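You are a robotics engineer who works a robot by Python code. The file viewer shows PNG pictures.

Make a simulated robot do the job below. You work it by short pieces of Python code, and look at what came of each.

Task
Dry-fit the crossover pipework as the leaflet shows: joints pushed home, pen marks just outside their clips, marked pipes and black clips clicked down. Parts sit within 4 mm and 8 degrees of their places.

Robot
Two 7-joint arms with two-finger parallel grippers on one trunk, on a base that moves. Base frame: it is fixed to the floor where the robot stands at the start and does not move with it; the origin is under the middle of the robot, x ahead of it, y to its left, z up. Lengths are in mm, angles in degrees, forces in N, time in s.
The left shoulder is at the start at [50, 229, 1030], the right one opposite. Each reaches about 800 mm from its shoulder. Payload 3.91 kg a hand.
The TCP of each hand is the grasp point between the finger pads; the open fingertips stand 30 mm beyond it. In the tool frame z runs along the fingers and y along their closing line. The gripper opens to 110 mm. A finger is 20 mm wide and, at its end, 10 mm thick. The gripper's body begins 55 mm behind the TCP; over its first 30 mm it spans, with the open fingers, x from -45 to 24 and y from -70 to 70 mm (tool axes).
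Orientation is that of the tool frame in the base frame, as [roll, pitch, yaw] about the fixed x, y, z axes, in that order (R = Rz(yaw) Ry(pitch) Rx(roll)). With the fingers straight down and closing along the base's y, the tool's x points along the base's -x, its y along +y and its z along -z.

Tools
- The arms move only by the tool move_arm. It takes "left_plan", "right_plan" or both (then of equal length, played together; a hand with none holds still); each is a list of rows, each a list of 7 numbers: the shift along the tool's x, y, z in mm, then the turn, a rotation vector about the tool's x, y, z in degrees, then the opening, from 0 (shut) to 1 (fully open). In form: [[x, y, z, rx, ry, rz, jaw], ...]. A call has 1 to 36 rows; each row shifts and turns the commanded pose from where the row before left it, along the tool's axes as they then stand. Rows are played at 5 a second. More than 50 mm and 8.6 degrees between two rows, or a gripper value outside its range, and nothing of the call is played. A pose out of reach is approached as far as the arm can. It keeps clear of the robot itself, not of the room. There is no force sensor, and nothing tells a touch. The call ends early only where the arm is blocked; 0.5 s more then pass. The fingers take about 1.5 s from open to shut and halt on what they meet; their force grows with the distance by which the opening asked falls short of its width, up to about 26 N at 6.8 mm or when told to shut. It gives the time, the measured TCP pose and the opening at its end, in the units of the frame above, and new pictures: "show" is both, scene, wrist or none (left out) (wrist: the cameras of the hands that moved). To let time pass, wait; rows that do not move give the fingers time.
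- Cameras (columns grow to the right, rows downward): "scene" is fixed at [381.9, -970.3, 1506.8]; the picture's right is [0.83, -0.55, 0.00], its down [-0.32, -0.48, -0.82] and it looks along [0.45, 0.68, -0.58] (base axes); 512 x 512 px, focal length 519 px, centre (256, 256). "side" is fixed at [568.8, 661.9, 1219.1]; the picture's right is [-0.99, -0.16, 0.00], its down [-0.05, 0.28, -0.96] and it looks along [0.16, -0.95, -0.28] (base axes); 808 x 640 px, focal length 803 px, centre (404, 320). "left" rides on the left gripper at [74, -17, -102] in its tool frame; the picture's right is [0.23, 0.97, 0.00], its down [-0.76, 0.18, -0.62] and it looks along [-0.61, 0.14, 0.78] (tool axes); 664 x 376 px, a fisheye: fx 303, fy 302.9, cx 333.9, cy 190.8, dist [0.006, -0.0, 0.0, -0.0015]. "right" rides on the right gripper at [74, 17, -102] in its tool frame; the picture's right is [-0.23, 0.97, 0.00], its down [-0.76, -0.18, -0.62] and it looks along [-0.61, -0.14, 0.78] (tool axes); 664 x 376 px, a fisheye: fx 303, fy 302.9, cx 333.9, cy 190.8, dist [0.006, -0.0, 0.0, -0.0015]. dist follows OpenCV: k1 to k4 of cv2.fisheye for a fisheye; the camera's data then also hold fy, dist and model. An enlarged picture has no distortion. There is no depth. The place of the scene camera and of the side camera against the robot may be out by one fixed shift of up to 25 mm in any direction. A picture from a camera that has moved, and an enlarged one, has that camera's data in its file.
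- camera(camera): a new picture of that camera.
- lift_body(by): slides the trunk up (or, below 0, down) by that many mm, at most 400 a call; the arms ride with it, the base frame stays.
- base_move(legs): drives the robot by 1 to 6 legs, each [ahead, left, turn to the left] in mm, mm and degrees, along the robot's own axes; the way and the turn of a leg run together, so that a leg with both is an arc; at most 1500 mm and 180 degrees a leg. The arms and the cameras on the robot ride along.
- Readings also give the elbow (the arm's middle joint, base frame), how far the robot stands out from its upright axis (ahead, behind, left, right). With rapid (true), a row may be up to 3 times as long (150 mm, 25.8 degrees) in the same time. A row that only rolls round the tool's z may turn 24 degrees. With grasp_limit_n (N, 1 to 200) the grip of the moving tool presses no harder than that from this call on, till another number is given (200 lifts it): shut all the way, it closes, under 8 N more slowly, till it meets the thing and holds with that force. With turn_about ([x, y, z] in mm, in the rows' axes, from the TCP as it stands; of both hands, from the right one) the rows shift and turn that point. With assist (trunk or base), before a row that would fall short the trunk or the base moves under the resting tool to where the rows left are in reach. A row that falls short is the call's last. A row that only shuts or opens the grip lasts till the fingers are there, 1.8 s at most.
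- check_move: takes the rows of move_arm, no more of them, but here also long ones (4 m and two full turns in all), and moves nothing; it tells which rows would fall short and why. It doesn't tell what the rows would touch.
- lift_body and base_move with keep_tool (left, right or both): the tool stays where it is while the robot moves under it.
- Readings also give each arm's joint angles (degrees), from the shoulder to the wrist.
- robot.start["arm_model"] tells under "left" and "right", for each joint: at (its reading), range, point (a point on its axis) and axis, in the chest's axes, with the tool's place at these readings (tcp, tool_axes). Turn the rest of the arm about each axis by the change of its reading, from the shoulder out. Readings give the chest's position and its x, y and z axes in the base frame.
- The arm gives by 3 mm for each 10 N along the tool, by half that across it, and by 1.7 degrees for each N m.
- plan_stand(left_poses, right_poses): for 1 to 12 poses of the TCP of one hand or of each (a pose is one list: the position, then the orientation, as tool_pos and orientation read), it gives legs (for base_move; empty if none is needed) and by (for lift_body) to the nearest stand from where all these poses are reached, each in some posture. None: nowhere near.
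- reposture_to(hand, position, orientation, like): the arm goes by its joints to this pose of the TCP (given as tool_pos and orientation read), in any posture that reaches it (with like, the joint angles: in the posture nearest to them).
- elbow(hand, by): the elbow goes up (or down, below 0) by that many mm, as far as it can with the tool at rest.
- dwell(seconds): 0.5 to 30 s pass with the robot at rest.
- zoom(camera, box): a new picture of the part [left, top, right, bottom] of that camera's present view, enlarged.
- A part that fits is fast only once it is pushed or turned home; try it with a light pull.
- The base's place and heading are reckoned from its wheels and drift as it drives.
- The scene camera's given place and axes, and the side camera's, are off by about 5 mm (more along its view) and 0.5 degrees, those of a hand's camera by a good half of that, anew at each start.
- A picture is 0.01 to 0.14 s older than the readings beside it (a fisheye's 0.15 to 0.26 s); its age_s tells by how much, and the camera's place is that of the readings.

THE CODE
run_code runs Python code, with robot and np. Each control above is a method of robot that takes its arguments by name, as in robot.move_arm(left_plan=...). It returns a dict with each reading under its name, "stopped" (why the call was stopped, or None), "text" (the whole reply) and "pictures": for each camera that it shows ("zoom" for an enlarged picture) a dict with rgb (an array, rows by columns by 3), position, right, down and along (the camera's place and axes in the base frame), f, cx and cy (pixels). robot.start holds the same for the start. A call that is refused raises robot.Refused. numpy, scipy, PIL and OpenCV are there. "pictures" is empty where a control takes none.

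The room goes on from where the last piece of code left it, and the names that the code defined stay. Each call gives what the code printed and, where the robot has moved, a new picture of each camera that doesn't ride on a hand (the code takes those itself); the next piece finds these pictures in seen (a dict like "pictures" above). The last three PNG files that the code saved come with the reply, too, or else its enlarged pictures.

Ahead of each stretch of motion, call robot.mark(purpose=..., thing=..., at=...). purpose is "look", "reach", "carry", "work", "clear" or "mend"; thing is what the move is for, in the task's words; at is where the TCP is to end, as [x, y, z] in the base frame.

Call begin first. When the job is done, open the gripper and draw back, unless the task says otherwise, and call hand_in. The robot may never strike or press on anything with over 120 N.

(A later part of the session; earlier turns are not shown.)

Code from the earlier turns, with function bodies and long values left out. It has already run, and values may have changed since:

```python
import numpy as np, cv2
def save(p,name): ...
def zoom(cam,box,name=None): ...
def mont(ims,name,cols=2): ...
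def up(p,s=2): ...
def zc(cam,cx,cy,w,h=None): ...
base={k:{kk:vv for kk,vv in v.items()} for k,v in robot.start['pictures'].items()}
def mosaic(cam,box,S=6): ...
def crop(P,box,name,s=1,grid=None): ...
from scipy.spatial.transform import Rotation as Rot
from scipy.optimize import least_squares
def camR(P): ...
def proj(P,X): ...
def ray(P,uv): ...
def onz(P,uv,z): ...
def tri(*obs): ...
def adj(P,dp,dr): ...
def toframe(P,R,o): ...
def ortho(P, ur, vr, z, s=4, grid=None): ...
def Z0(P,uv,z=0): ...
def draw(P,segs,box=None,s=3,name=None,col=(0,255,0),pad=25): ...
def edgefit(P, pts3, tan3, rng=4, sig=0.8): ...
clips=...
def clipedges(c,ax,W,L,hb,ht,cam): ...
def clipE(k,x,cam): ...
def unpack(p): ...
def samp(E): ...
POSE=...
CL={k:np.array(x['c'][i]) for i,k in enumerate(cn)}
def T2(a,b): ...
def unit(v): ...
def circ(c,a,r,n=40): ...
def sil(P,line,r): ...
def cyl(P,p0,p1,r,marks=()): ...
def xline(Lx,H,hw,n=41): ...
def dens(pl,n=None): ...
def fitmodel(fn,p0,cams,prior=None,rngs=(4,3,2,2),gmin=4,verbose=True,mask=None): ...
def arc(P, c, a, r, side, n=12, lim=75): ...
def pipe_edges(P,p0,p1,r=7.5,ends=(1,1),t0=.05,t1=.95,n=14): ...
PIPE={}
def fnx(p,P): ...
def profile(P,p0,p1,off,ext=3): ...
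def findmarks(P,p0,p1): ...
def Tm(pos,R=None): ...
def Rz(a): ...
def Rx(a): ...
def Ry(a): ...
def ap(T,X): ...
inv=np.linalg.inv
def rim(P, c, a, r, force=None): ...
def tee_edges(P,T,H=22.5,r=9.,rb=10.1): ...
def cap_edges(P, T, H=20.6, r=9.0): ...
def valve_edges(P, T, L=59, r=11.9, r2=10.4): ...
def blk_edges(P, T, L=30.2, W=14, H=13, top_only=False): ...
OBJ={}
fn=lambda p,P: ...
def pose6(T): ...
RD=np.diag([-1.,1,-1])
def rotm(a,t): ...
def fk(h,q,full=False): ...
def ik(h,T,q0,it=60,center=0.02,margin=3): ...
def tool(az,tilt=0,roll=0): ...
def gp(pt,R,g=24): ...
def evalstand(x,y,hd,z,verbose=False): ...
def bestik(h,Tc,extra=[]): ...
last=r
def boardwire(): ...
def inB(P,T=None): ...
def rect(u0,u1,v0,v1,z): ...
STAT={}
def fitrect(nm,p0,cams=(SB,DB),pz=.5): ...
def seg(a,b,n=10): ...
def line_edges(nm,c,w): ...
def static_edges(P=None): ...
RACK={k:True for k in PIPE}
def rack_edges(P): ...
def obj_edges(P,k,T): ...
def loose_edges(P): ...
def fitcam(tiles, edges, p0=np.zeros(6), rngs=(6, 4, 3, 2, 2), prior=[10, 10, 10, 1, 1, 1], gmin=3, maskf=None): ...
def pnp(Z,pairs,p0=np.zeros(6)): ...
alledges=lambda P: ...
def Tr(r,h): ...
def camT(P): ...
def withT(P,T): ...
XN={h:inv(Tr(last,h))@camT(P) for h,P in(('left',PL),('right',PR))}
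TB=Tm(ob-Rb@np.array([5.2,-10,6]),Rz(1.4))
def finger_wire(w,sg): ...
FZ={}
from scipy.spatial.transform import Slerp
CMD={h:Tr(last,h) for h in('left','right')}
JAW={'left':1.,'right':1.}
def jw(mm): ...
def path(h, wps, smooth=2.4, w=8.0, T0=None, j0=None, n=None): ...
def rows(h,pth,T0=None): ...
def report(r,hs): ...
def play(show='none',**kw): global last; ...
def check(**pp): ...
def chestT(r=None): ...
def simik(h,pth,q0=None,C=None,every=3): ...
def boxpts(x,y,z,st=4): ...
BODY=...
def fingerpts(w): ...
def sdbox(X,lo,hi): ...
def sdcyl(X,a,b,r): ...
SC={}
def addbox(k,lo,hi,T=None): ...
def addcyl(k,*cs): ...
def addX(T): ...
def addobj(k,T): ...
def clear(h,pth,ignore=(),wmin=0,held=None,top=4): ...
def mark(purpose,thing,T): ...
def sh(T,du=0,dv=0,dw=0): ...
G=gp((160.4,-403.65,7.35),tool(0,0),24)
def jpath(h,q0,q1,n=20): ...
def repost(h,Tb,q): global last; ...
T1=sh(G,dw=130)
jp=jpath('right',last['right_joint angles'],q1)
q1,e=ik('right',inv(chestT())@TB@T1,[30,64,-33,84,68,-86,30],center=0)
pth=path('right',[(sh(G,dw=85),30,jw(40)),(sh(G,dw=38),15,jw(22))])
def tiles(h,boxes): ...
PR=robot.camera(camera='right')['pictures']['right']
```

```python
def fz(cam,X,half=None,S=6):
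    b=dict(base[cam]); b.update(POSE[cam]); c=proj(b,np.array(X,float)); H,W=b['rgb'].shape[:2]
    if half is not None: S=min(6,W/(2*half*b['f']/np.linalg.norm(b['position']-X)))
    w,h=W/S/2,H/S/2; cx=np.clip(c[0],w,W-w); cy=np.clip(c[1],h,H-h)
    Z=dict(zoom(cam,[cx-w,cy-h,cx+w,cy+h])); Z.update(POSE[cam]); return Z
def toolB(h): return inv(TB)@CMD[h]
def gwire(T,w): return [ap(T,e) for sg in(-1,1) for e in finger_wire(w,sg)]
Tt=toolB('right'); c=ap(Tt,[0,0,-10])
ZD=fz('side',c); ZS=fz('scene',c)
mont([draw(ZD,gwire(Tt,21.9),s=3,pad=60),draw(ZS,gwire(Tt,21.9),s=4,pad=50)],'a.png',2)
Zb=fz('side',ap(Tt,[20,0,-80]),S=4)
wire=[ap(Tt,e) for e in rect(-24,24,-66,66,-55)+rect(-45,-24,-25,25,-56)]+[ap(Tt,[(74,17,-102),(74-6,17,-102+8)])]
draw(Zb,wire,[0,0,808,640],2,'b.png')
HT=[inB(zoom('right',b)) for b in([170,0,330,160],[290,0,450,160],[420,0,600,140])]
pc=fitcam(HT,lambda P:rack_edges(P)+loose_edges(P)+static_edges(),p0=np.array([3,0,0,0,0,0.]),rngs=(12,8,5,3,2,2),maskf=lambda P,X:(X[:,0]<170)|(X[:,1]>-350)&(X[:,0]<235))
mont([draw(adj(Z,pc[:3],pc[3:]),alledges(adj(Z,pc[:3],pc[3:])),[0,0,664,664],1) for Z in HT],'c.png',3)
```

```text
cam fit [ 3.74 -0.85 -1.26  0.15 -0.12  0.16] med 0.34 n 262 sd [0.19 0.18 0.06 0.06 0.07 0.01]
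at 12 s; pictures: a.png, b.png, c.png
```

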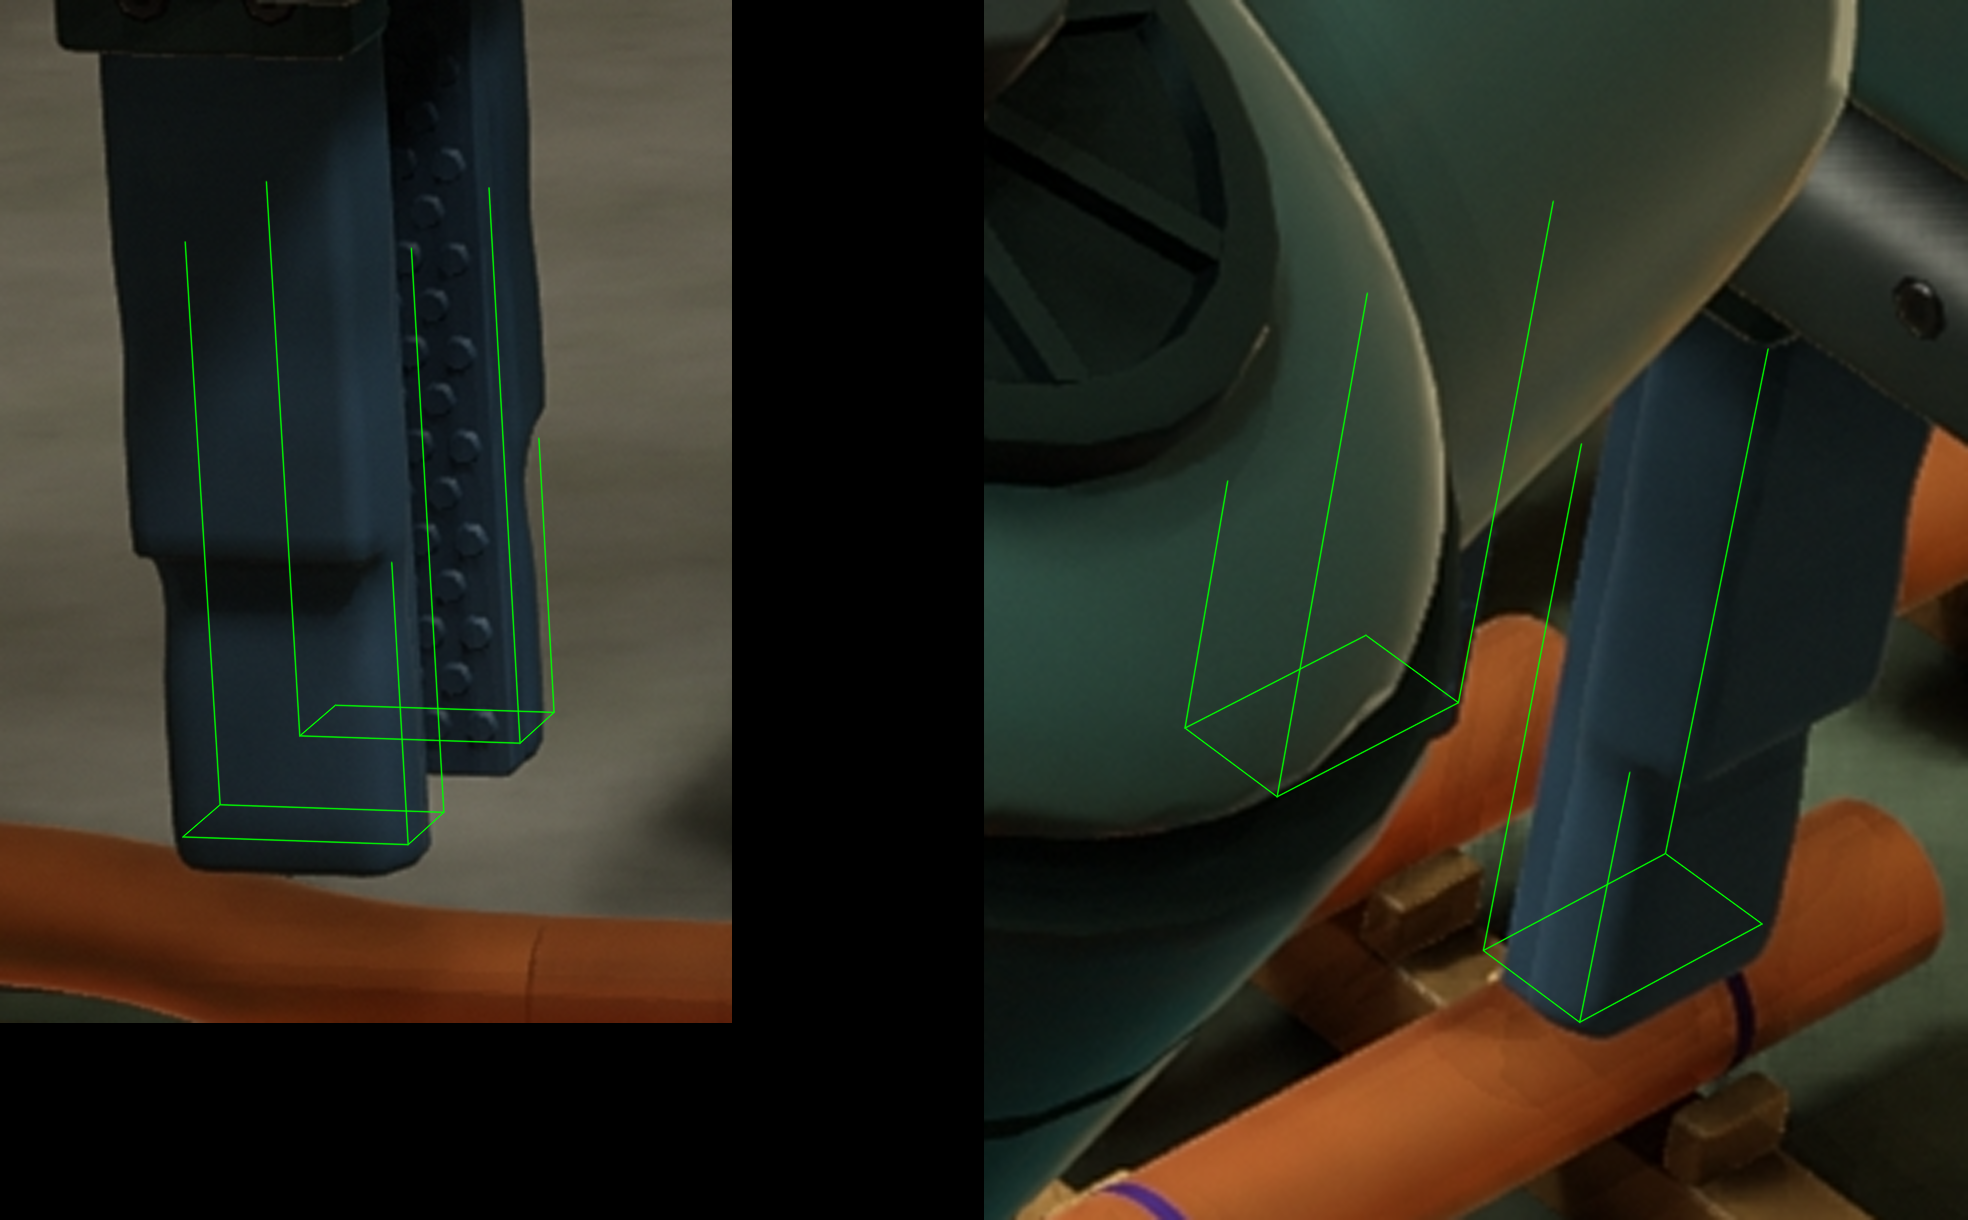

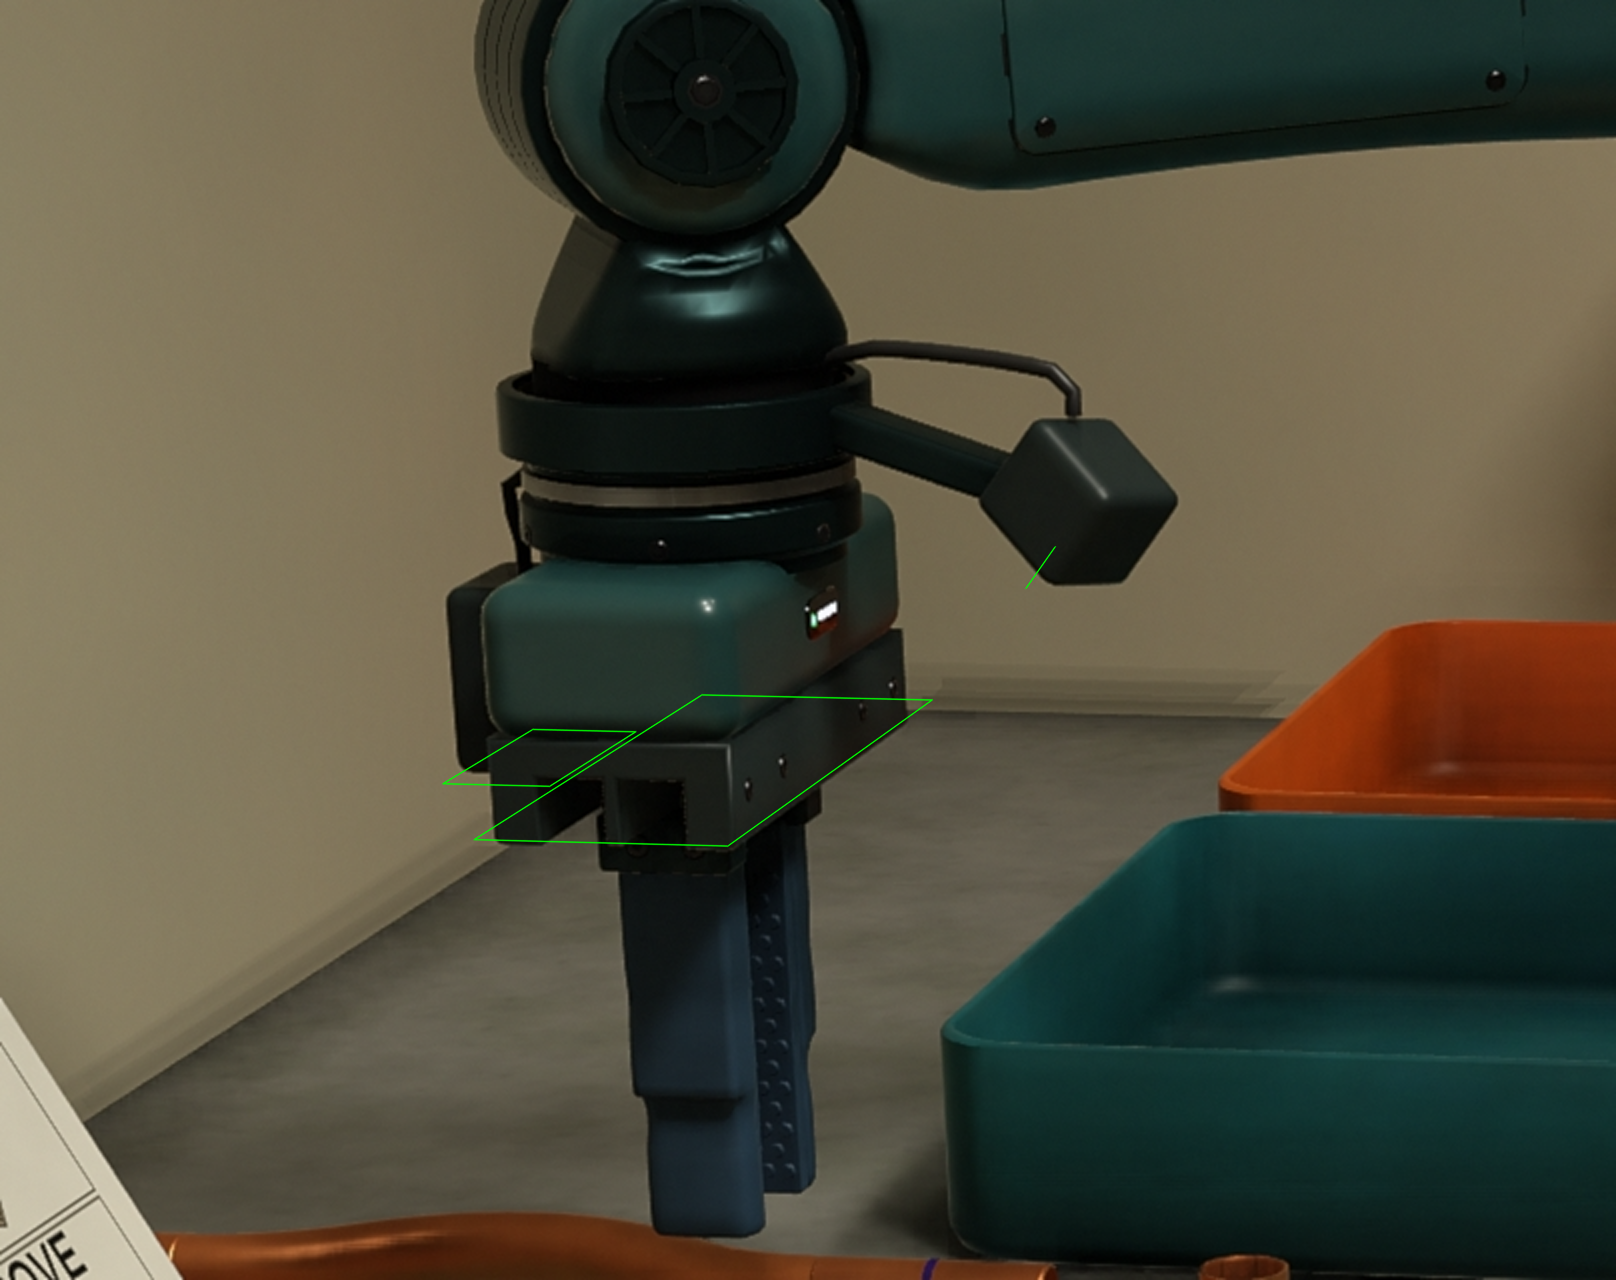

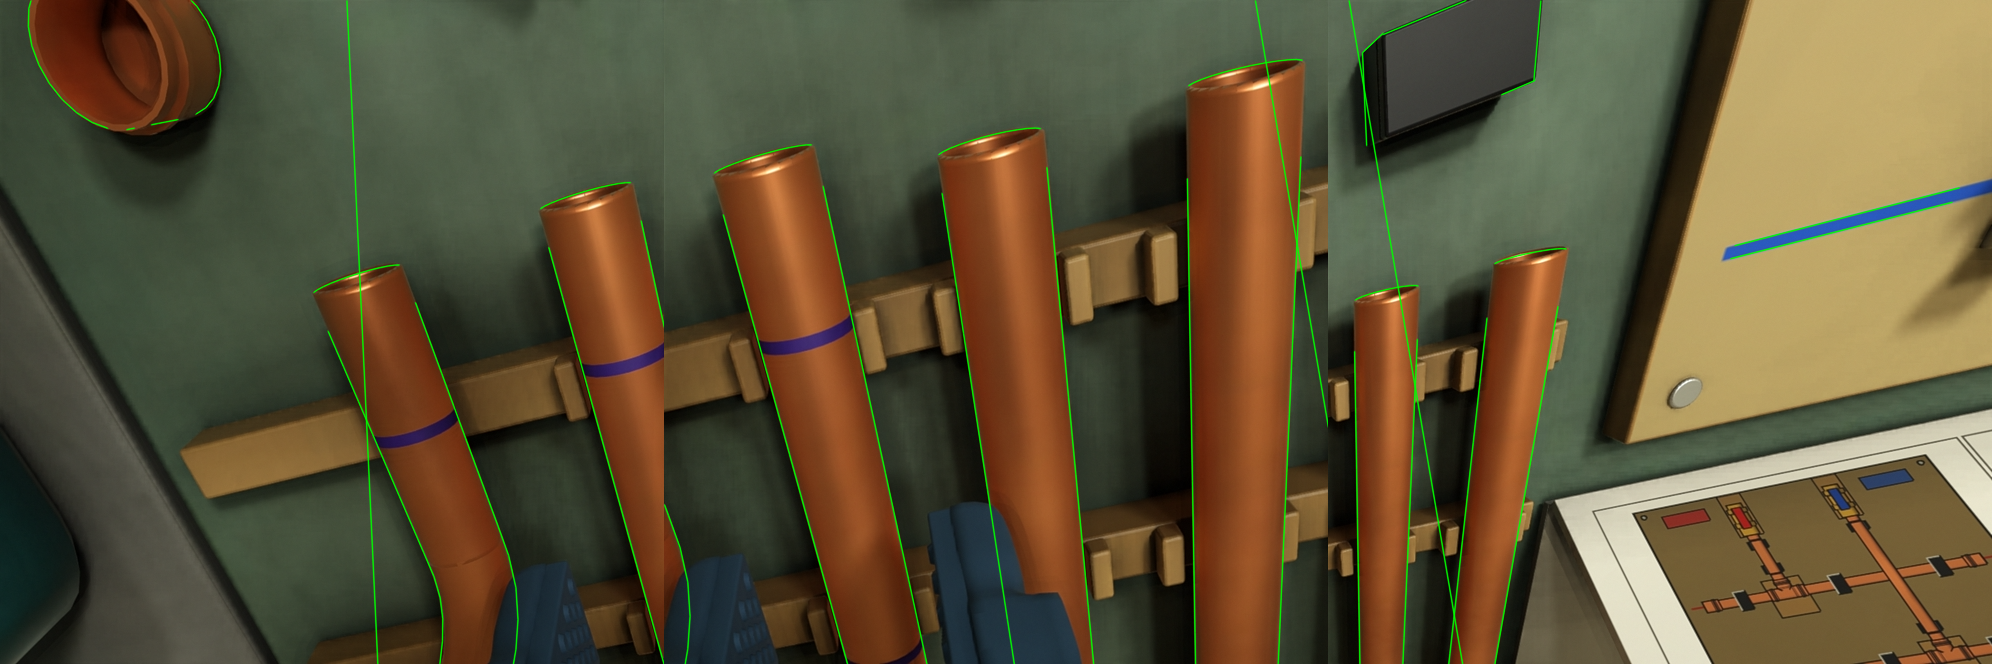

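```python
def X0(h):
    s=1 if h=='right' else -1
    R=Rot.from_matrix([XN[h][:3,:3],(inv(Tr(robot.start,h))@camT(base[h]))[:3,:3]]).mean().as_matrix(); return Tm((74,17*s,-102),R)
def pad_edges(P,w,sg,a=9.8,dl=.5):
    y=sg*(w/2+dl); cy=P['position'][1]
    E=[seg((a,y+sg*.8,30),(a,y+sg*3.4,30),4)]
    if sg*(y-cy)>1: E+=[seg((a-1,y,30),(-a+1,y,30),10),seg((-a,y,29),(-a,y,20),8)]
    else: E+=[seg((a,y,29),(a,y,0),12)]
    return E
def fingertiles(h,w,X):
    Pt=withT(base[h],X); out=[]
    for sg in(-1,1):
        c=proj(Pt,[3,sg*(w/2+2),22]); Z=withT(zoom(h,[c[0]-30,c[1]-30,c[0]+30,c[1]+30]),X); out.append((Z,w,sg))
    return out
FT={'right':[(withT(FZ['right',sg],X0('right')),109.9,sg) for sg in(-1,1)]+fingertiles('right',21.9,X0('right')),'left':[(withT(FZ['left',sg],X0('left')),109.8,sg) for sg in(-1,1)]}
def fitX(h,p0,rngs=(14,10,6,4,3,2),prior=[4,4,4,.35,.35,.35,.4,.4]):
    p=np.array(p0,float); pc_=np.r_[np.zeros(6),p0[6:]]
    for rng in rngs:
        M=[]
        for Z,w,sg in FT[h]:
            P=adj(Z,p[:3],p[3:6]); d=[dens(e) for e in pad_edges(Z,w,sg,*p[6:])]; M.append(edgefit(P,np.concatenate([a for a,b in d]),np.concatenate([b for a,b in d]),rng=rng,sig=1.2))
        def res(q):
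            r=[]
            for (Z,w,sg),(m,n,g) in zip(FT[h],M):
                X=np.concatenate(pad_edges(Z,w,sg,*q[6:])); r.append(((proj(adj(Z,q[:3],q[3:6]),X)-m)*n).sum(1)*(g>2)*.5)
            return np.concatenate(r+[(q-pc_)/np.array(prior)])
        s=least_squares(res,p,loss='soft_l1',f_scale=.5); p=s.x
    print(h,p.round(2),np.median(np.abs(s.fun)).round(2),np.sqrt(np.diag(inv(s.jac.T@s.jac))).round(2)); return p
px=fitX('right',[-2,0.3,2,0,0,0,9.8,.5])
mont([draw(adj(Z,px[:3],px[3:6]),pad_edges(Z,w,sg,*px[6:]),[0,0,664,664],1) for Z,w,sg in FT['right']],'a.png',2)
```

```text
right [-1.65  0.5   1.92 -0.13  0.01  0.15  9.57  0.74] 0.03 [0.71 0.25 0.44 0.08 0.32 0.07 0.07 0.05]
at 12 s; pictures: a.png
```

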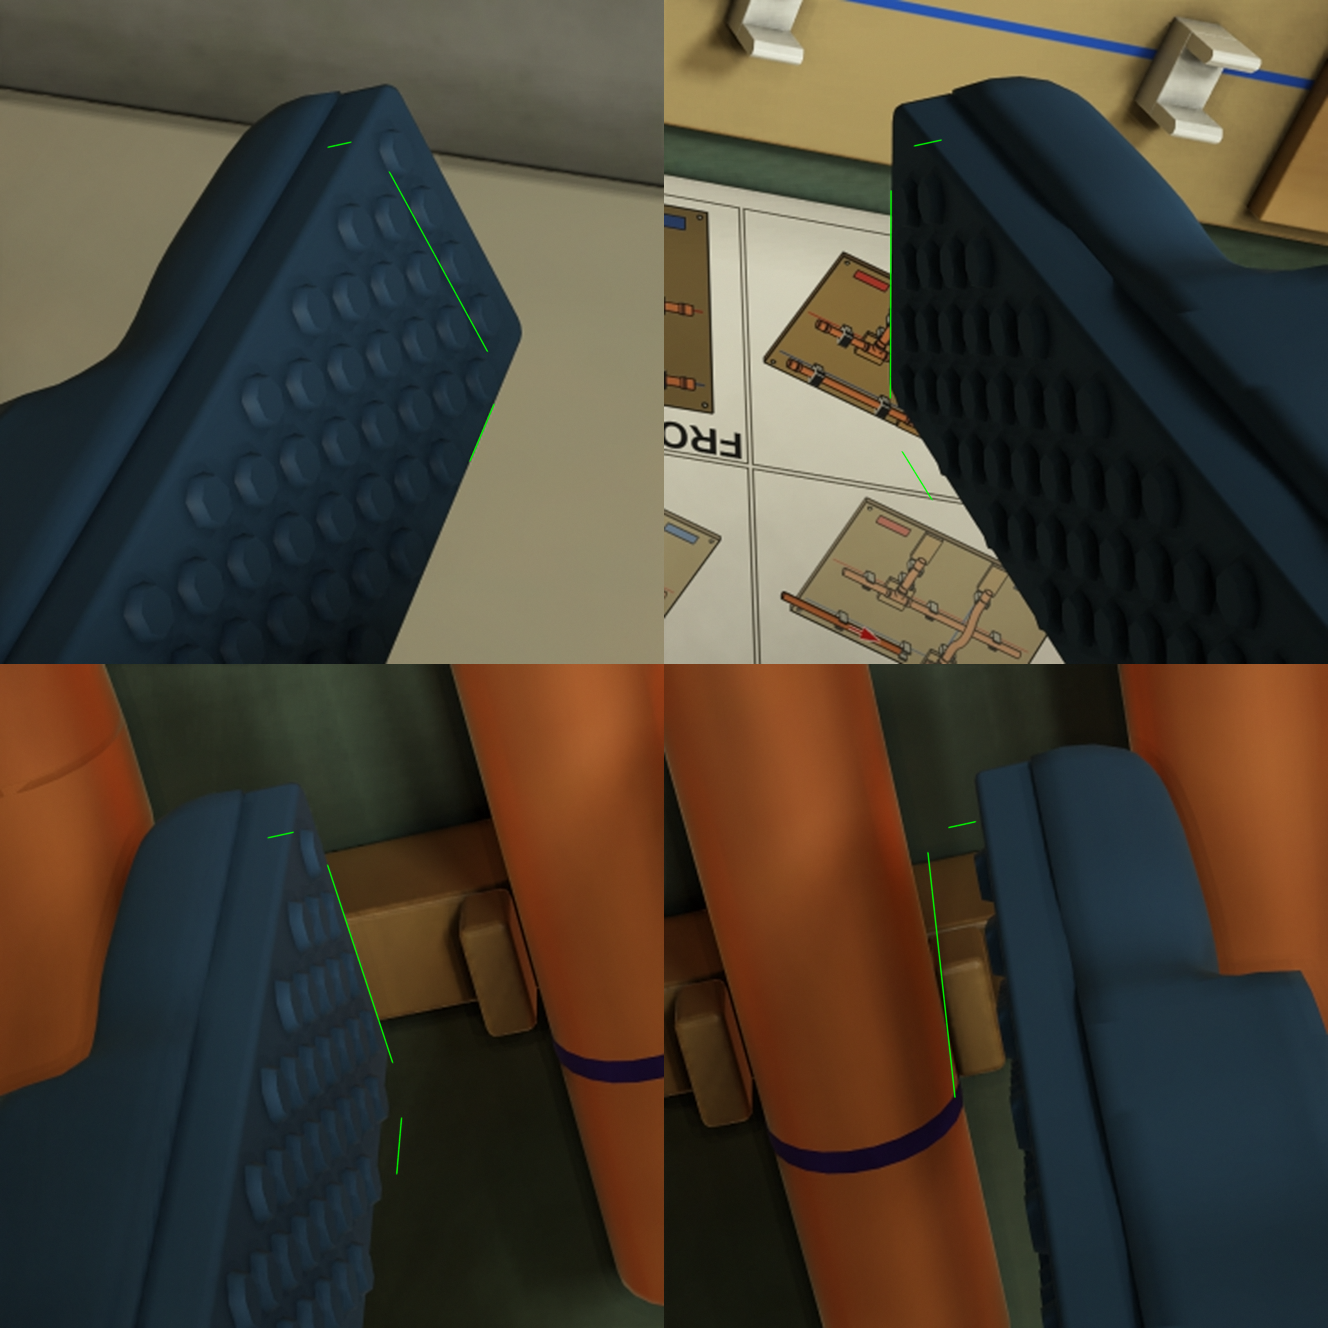

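```python
pk=[(0,1,(394,83)),(0,-1,(524,334)),(1,1,(229,105)),(1,-1,(227,397)),(2,1,(301,119)),(2,-1,(392,401)),(3,1,(312,110))]
def res(q):
    r=[]
    for i,sx,uv in pk:
        Z,w,sg=FT['right'][i]; r+=list((proj(adj(Z,q[:3],q[3:6]),np.array([sx*q[6],sg*(w/2+q[7]),30.]))-uv)/2)
    return np.r_[r,q[:3]/4,q[3:6]/.35,(q[6]-9.8)/.5,(q[7]-.5)/2]
s=least_squares(res,[0,0,0,0,0,0,9.8,.5]); print(s.x.round(2),s.fun.round(1))
px=fitX('right',s.x,rngs=(5,4,3,2),prior=[4,4,4,.35,.35,.35,.4,1])
mont([draw(adj(Z,px[:3],px[3:6]),pad_edges(Z,w,sg,*px[6:]),[0,0,664,664],1) for Z,w,sg in FT['right']],'a.png',2)
XC={'right':camT(adj(FT['right'][0][0],px[:3],px[3:6]))}
Tv=camT(adj(HT[0],pc[:3],pc[3:]))@inv(XC['right'])
def dpose(A,B): return (A[:3,3]-B[:3,3]).round(2),np.degrees(Rot.from_matrix(A[:3,:3]@B[:3,:3].T).as_rotvec()).round(2)
tipT=Tm((0,0,24))
print('visual - commanded',dpose(Tv@tipT,toolB('right')@tipT))
w=21.9+2*px[7]
mont([draw(ZD,gwire(Tv,w),s=3,pad=60),draw(ZS,gwire(Tv,w),s=4,pad=50)],'b.png',2)
```

```text
[ 0.76 -0.7  -8.1  -0.27  0.07 -0.17 10.4   3.41] [-0.3  0.3  1.3  1.9  0.7  1.   0.3  0.5 -0.2 -0.6 -0.9 -2.8 -0.8 -0.2  0.2 -0.2 -2.  -0.8  0.2 -0.5  1.2  1.5]
right [ 0.93 -1.14 -8.56 -0.42 -0.02 -0.23 10.16  3.48] 0.07 [0.74 0.2  0.43 0.06 0.31 0.04 0.04 0.04]
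visual - commanded (array([ 4.47, -0.78, -9.19]), array([-0.34,  0.05, -0.22]))
at 12 s; pictures: a.png
```

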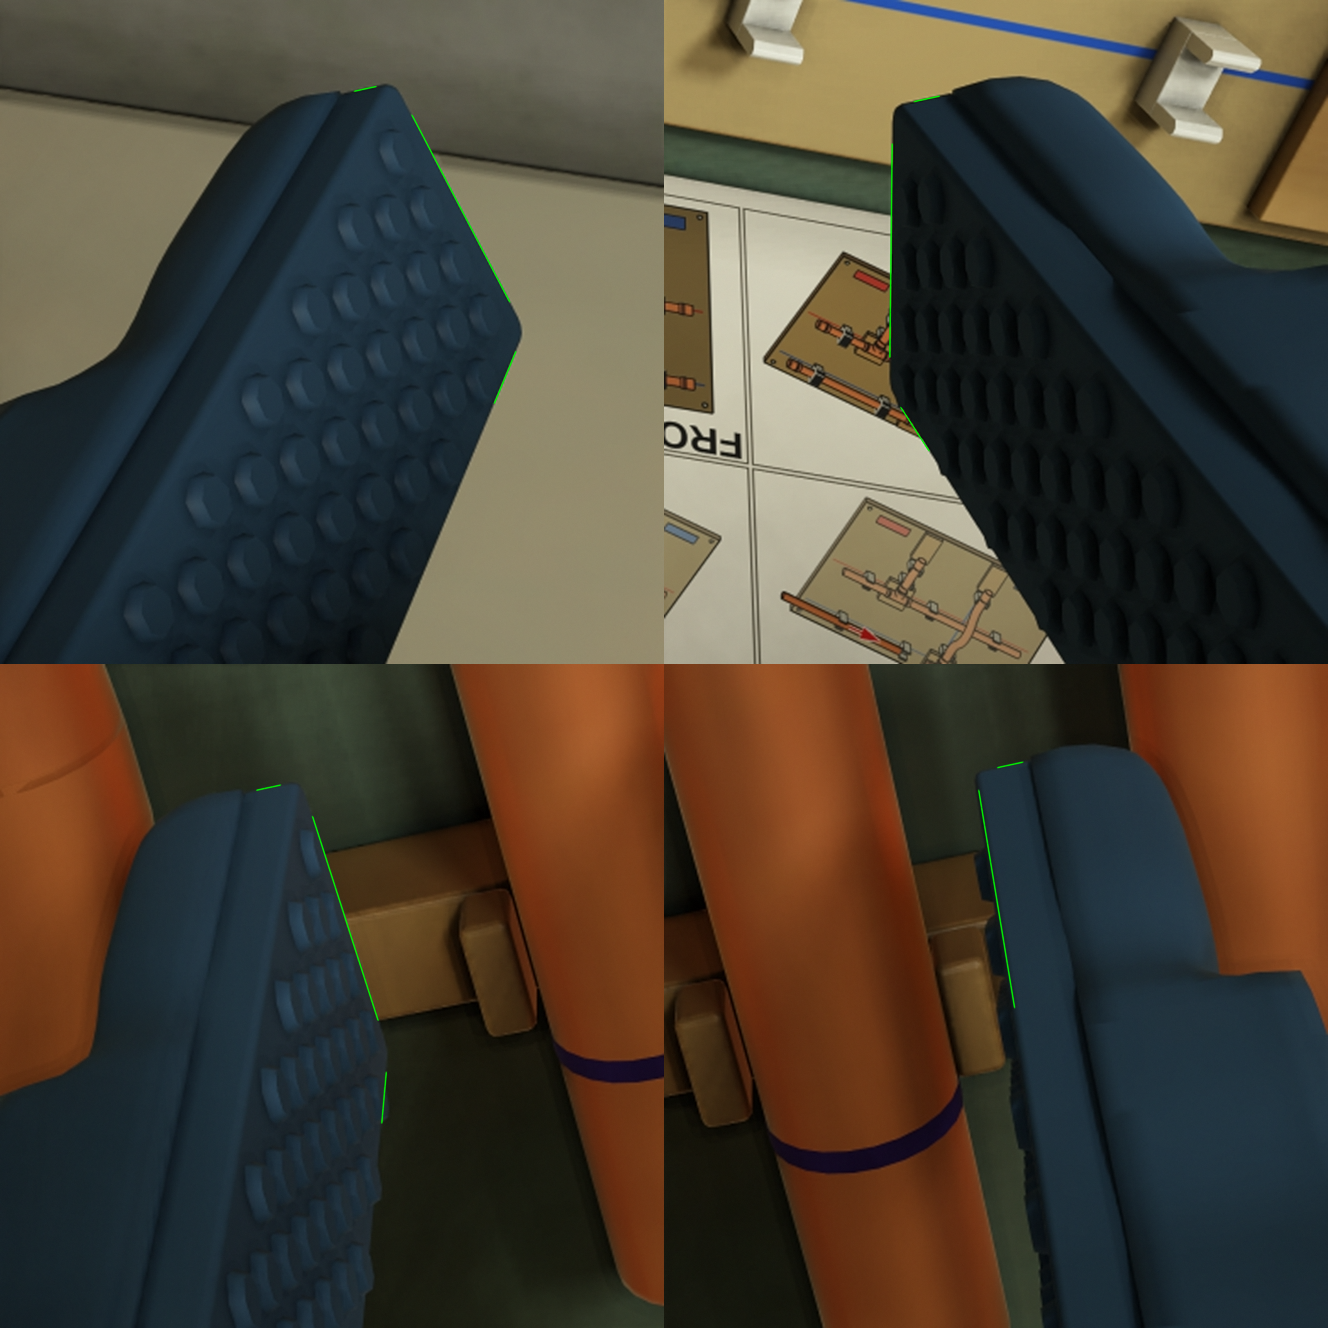

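```python
r=robot.dwell(seconds=0.5); last=r; report(r,['right'])
FT['right']=FT['right'][:2]+fingertiles('right',21.9,X0('right'))
mont([Z for Z,w,sg in FT['right'][2:]],'a.png',2)
```

```text
right t 12.2 tip(board) [ 160.6 -403.4   44.8] meas-cmd [ 0.2  0.3 -0.6] [-0.2  0.1 -0.1] w 21.9 q [31.1, 59.7, -33.1, 79.6, 64.4, -87.3, 30.2] chest [378.6, -235.1, 1245.6]
at 12 s; pictures: scene, side, a.png
```

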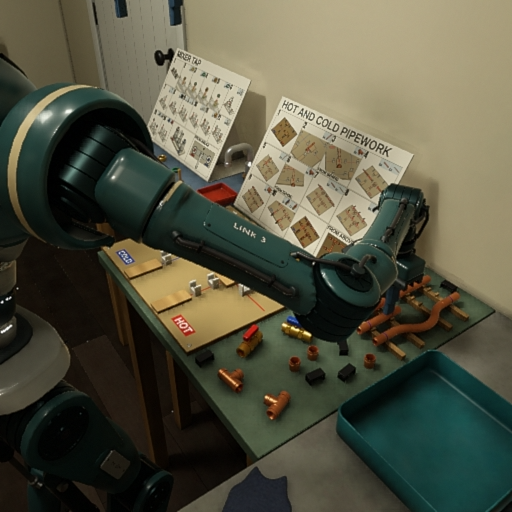

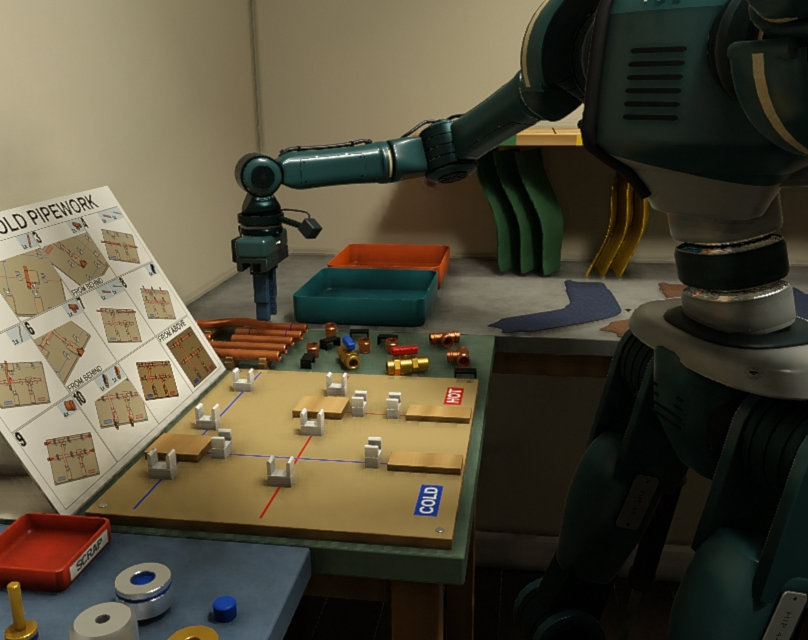

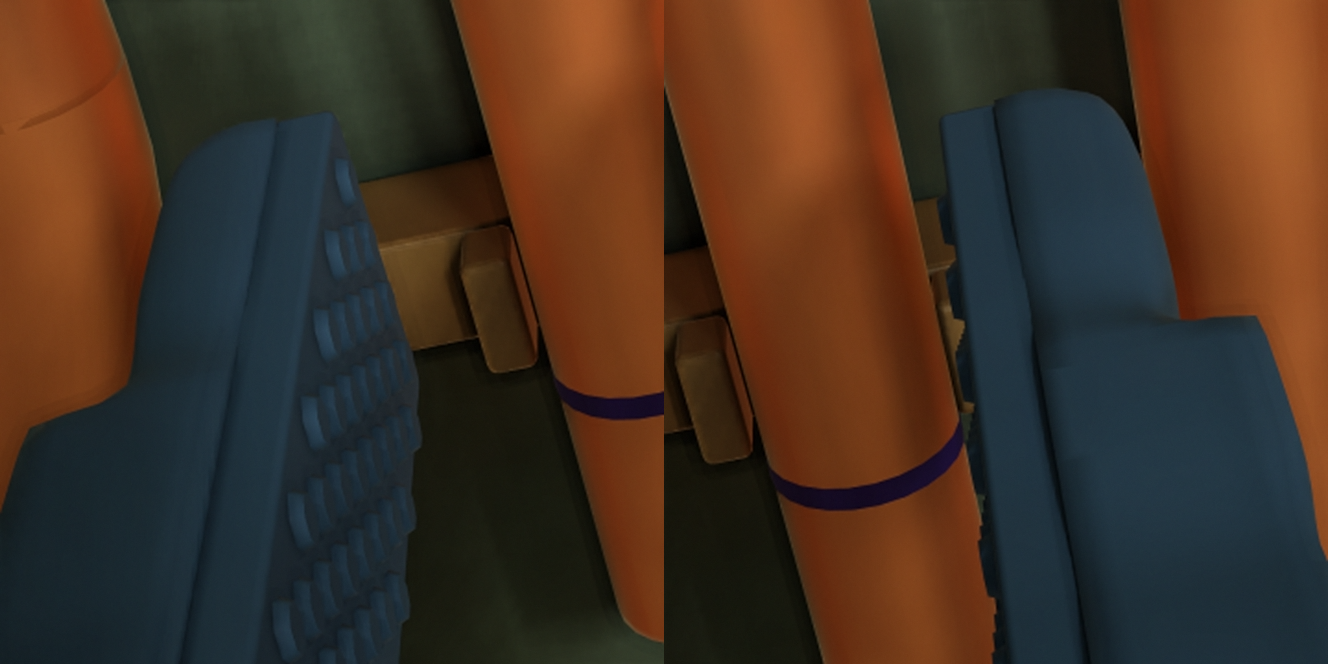

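```python
pk=[(0,1,(394,83)),(0,-1,(524,334)),(1,1,(229,105)),(1,-1,(227,397)),(2,1,(333,111)),(2,-1,(419,390)),(3,1,(275,116))]
s=least_squares(res,[0,0,0,0,0,0,9.8,.5]); print(s.x.round(2),s.fun.round(1))
px=fitX('right',s.x,rngs=(5,4,3,2),prior=[4,4,4,.35,.35,.35,.4,1])
XC={'right':camT(adj(FT['right'][0][0],px[:3],px[3:6]))}
HT=[inB(zoom('right',b)) for b in([170,0,330,160],[290,0,450,160],[420,0,600,140])]
pc=fitcam(HT,lambda P:rack_edges(P)+loose_edges(P)+static_edges(),p0=pc,rngs=(6,4,3,2,2),maskf=lambda P,X:(X[:,0]<170)|(X[:,1]>-350)&(X[:,0]<235))
Tv=camT(adj(HT[0],pc[:3],pc[3:]))@inv(XC['right'])
print('visual - commanded',dpose(Tv@tipT,toolB('right')@tipT))
w=21.9+2*px[7]
ZD=fz('side',c); ZS=fz('scene',c)
mont([draw(ZD,gwire(Tv,w),s=3,pad=60),draw(ZS,gwire(Tv,w),s=4,pad=50)],'a.png',2)
```

```text
[-2.72 -0.96 -1.72 -0.13  0.07 -0.12  9.89  0.76] [-0.5 -0.1  0.9  0.9  0.3  0.7  0.1 -0.2 -0.6 -0.4  0.  -1.1 -0.2  0.3 -0.7 -0.2 -0.4 -0.4  0.2 -0.3  0.2  0.1]
right [-2.61 -1.95 -1.83 -0.43 -0.04 -0.24  9.69  0.69] 0.12 [0.73 0.19 0.42 0.06 0.33 0.04 0.04 0.03]
cam fit [ 3.68 -0.95 -1.48  0.12 -0.13  0.16] med 0.27 n 265 sd [0.19 0.18 0.06 0.06 0.06 0.01]
visual - commanded (array([ 0.88, -0.02, -2.57]), array([-0.37,  0.06, -0.24]))
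at 12 s; pictures: a.png
```

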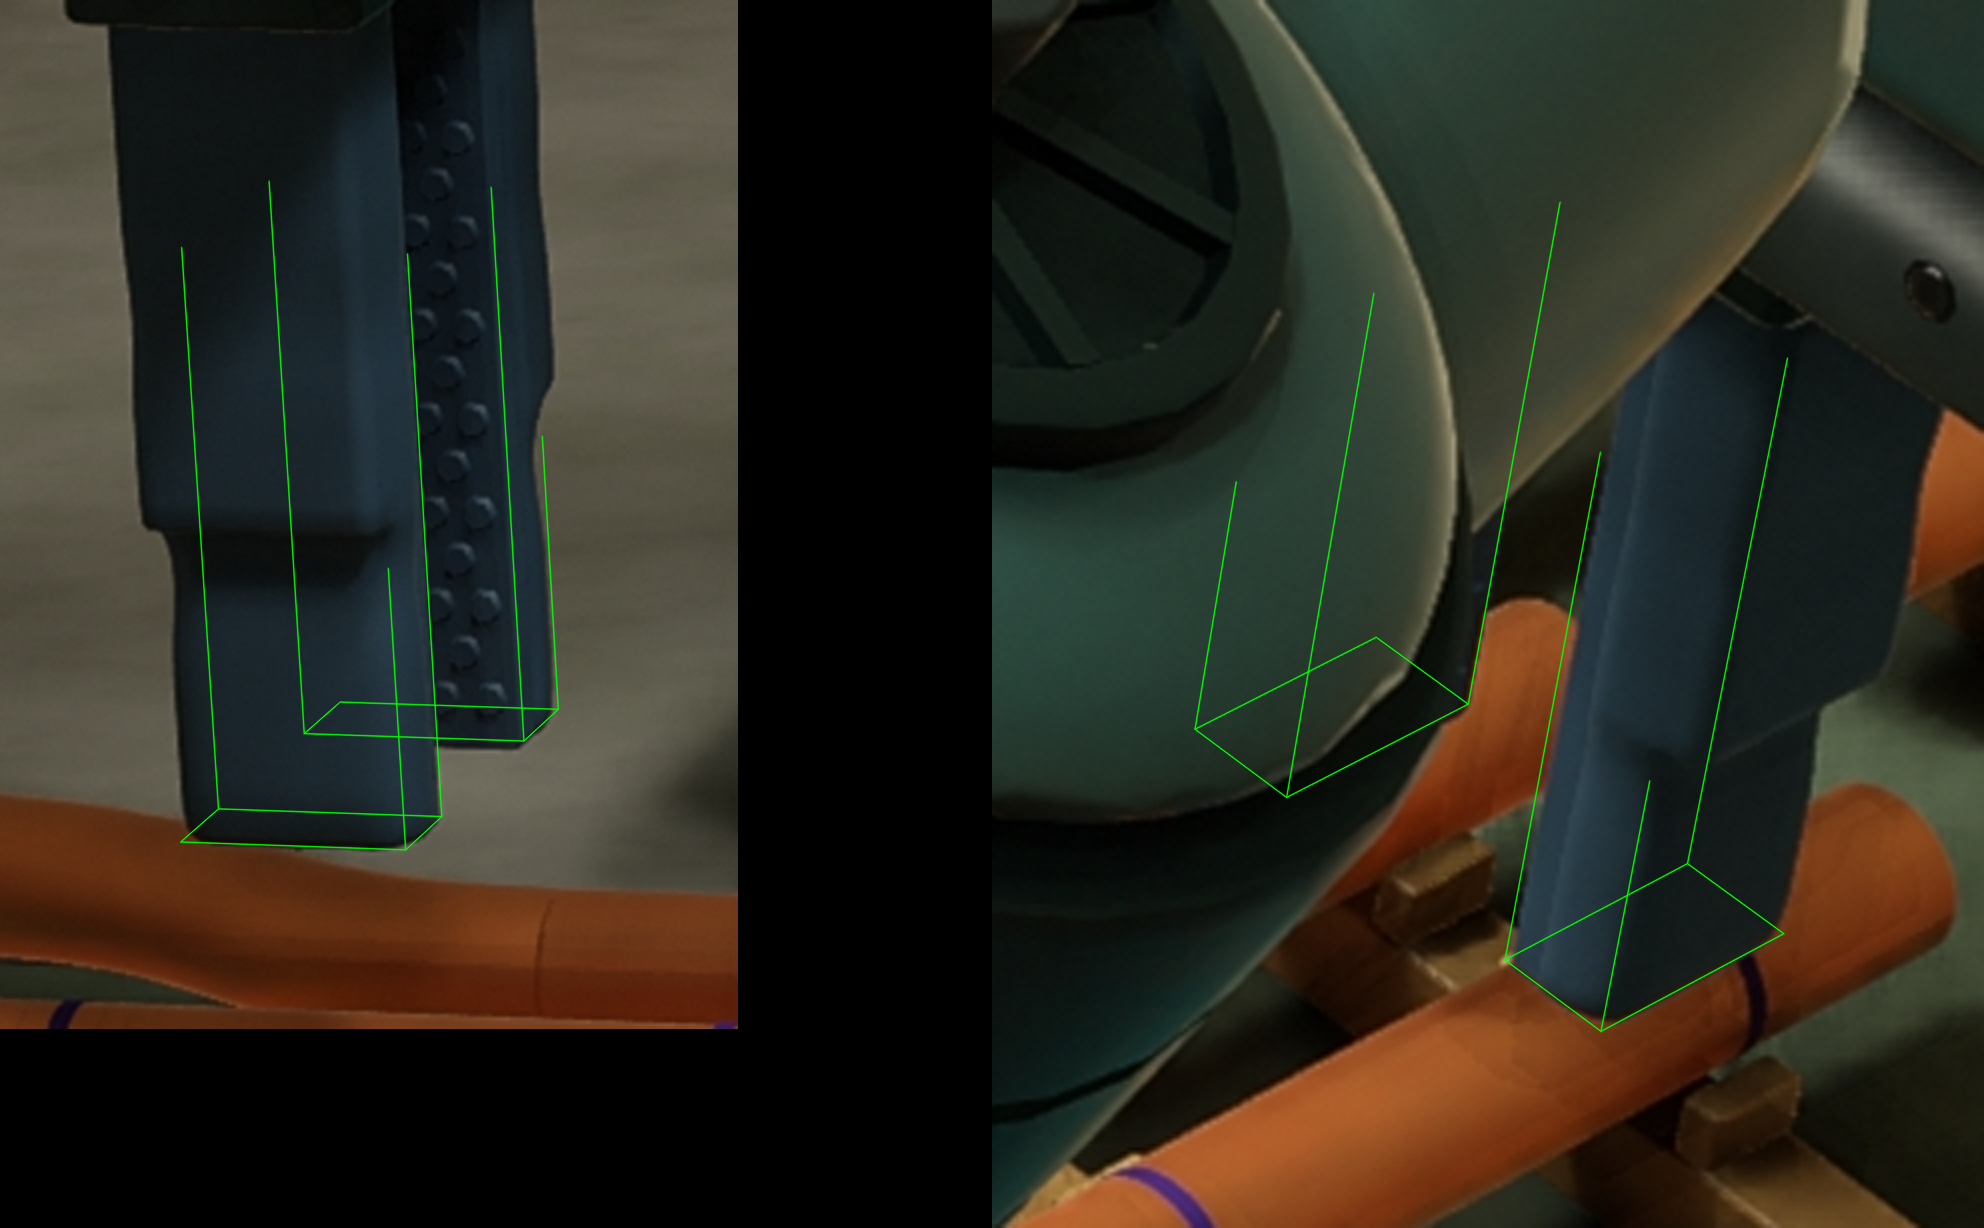

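```python
LOG=[]
def recenter(h,Tv,extra=(0,0,0)):
    global TB
    d=(Tv@tipT)[:3,3]+extra-(toolB(h)@tipT)[:3,3]; LOG.append((h,CMD[h].copy(),Tv.copy())); TB=TB@Tm(-d); print('shift',d.round(2))
XC['right']=Tm((-.15,0,-.35))@XC['right']
Tv=camT(adj(HT[0],pc[:3],pc[3:]))@inv(XC['right']); recenter('right',Tv)
def still(h,n=1,j=None,T=None): return [(CMD[h] if T is None else T,JAW[h] if j is None else j)]*n
def hold(p,n=1,j=None): return p+[(p[-1][0],p[-1][1] if j is None else j)]*n
pth=path('right',[(G,12,jw(22))],smooth=1.6); clear('right',pth)
mark('reach','marked pipe',G)
r=play(right=hold(hold(pth),1,0.))
PM=gp((-62.55,-129.58,19.5),tool(0,0),24)
print(r['right_grip_width'])
if 11<r['right_grip_width']<16:
    del SC['M']; RACK['M']=False
    heldM=np.concatenate([circ((s,0,24),(1,0,0),7.5,12) for s in np.linspace(-53,53,15)])
    pth=path('right',[(sh(G,dw=25),14,0),(sh(G,du=-15,dw=75),30,0),(sh(PM,du=15,dv=-15,dw=65),48,0),(sh(PM,dw=17),18,0)])
    clear('right',pth,held=heldM,wmin=15,top=8); check(right=pth)
    mark('carry','marked pipe',PM)
    r=play(right=hold(pth,2))
    PR=robot.camera(camera='right')['pictures']['right']; save(up(PR),'a.png')
```

```text
shift [ 0.73 -0.02 -2.92]
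clearance: [('finger', 'S1', 3.0, 3), ('finger', 'M', 3.5, 3), ('finger', 'stops135', 9.9, 4), ('finger', 'rail135', 10.0, 4)]
right t 14.0 tip(board) [ 159.8 -402.7    7.2] meas-cmd [-0.6  1.  -0.1] [-0.2  0.1 -0.1] w 14.0 q [29.3, 57.2, -34.2, 76.0, 62.6, -83.3, 28.8] chest [378.6, -235.1, 1245.6]
14.0
clearance: [('held', 'stops135', -2.0, 0), ('held', 'stops185', -2.0, 0), ('held', 'rail135', 3.0, 0), ('held', 'rail185', 3.0, 0), ('held', 'hb2', 4.0, 15), ('held', 'hb1', 4.0, 15), ('finger', 'S1', 6.5, 0), ('finger', 'hb1', 6.8, 15)]
16 rows: every row is in reach
right t 17.7 tip(board) [ -62.3 -130.5   37.2] meas-cmd [ 0.3 -0.8  0.7] [-0.2  0.1 -0.1] w 14.0 q [38.0, 36.7, -62.4, 116.2, 50.9, -99.4, 89.4] chest [379.0, -237.0, 1246.2]
at 18 s; pictures: scene, side, a.png
```

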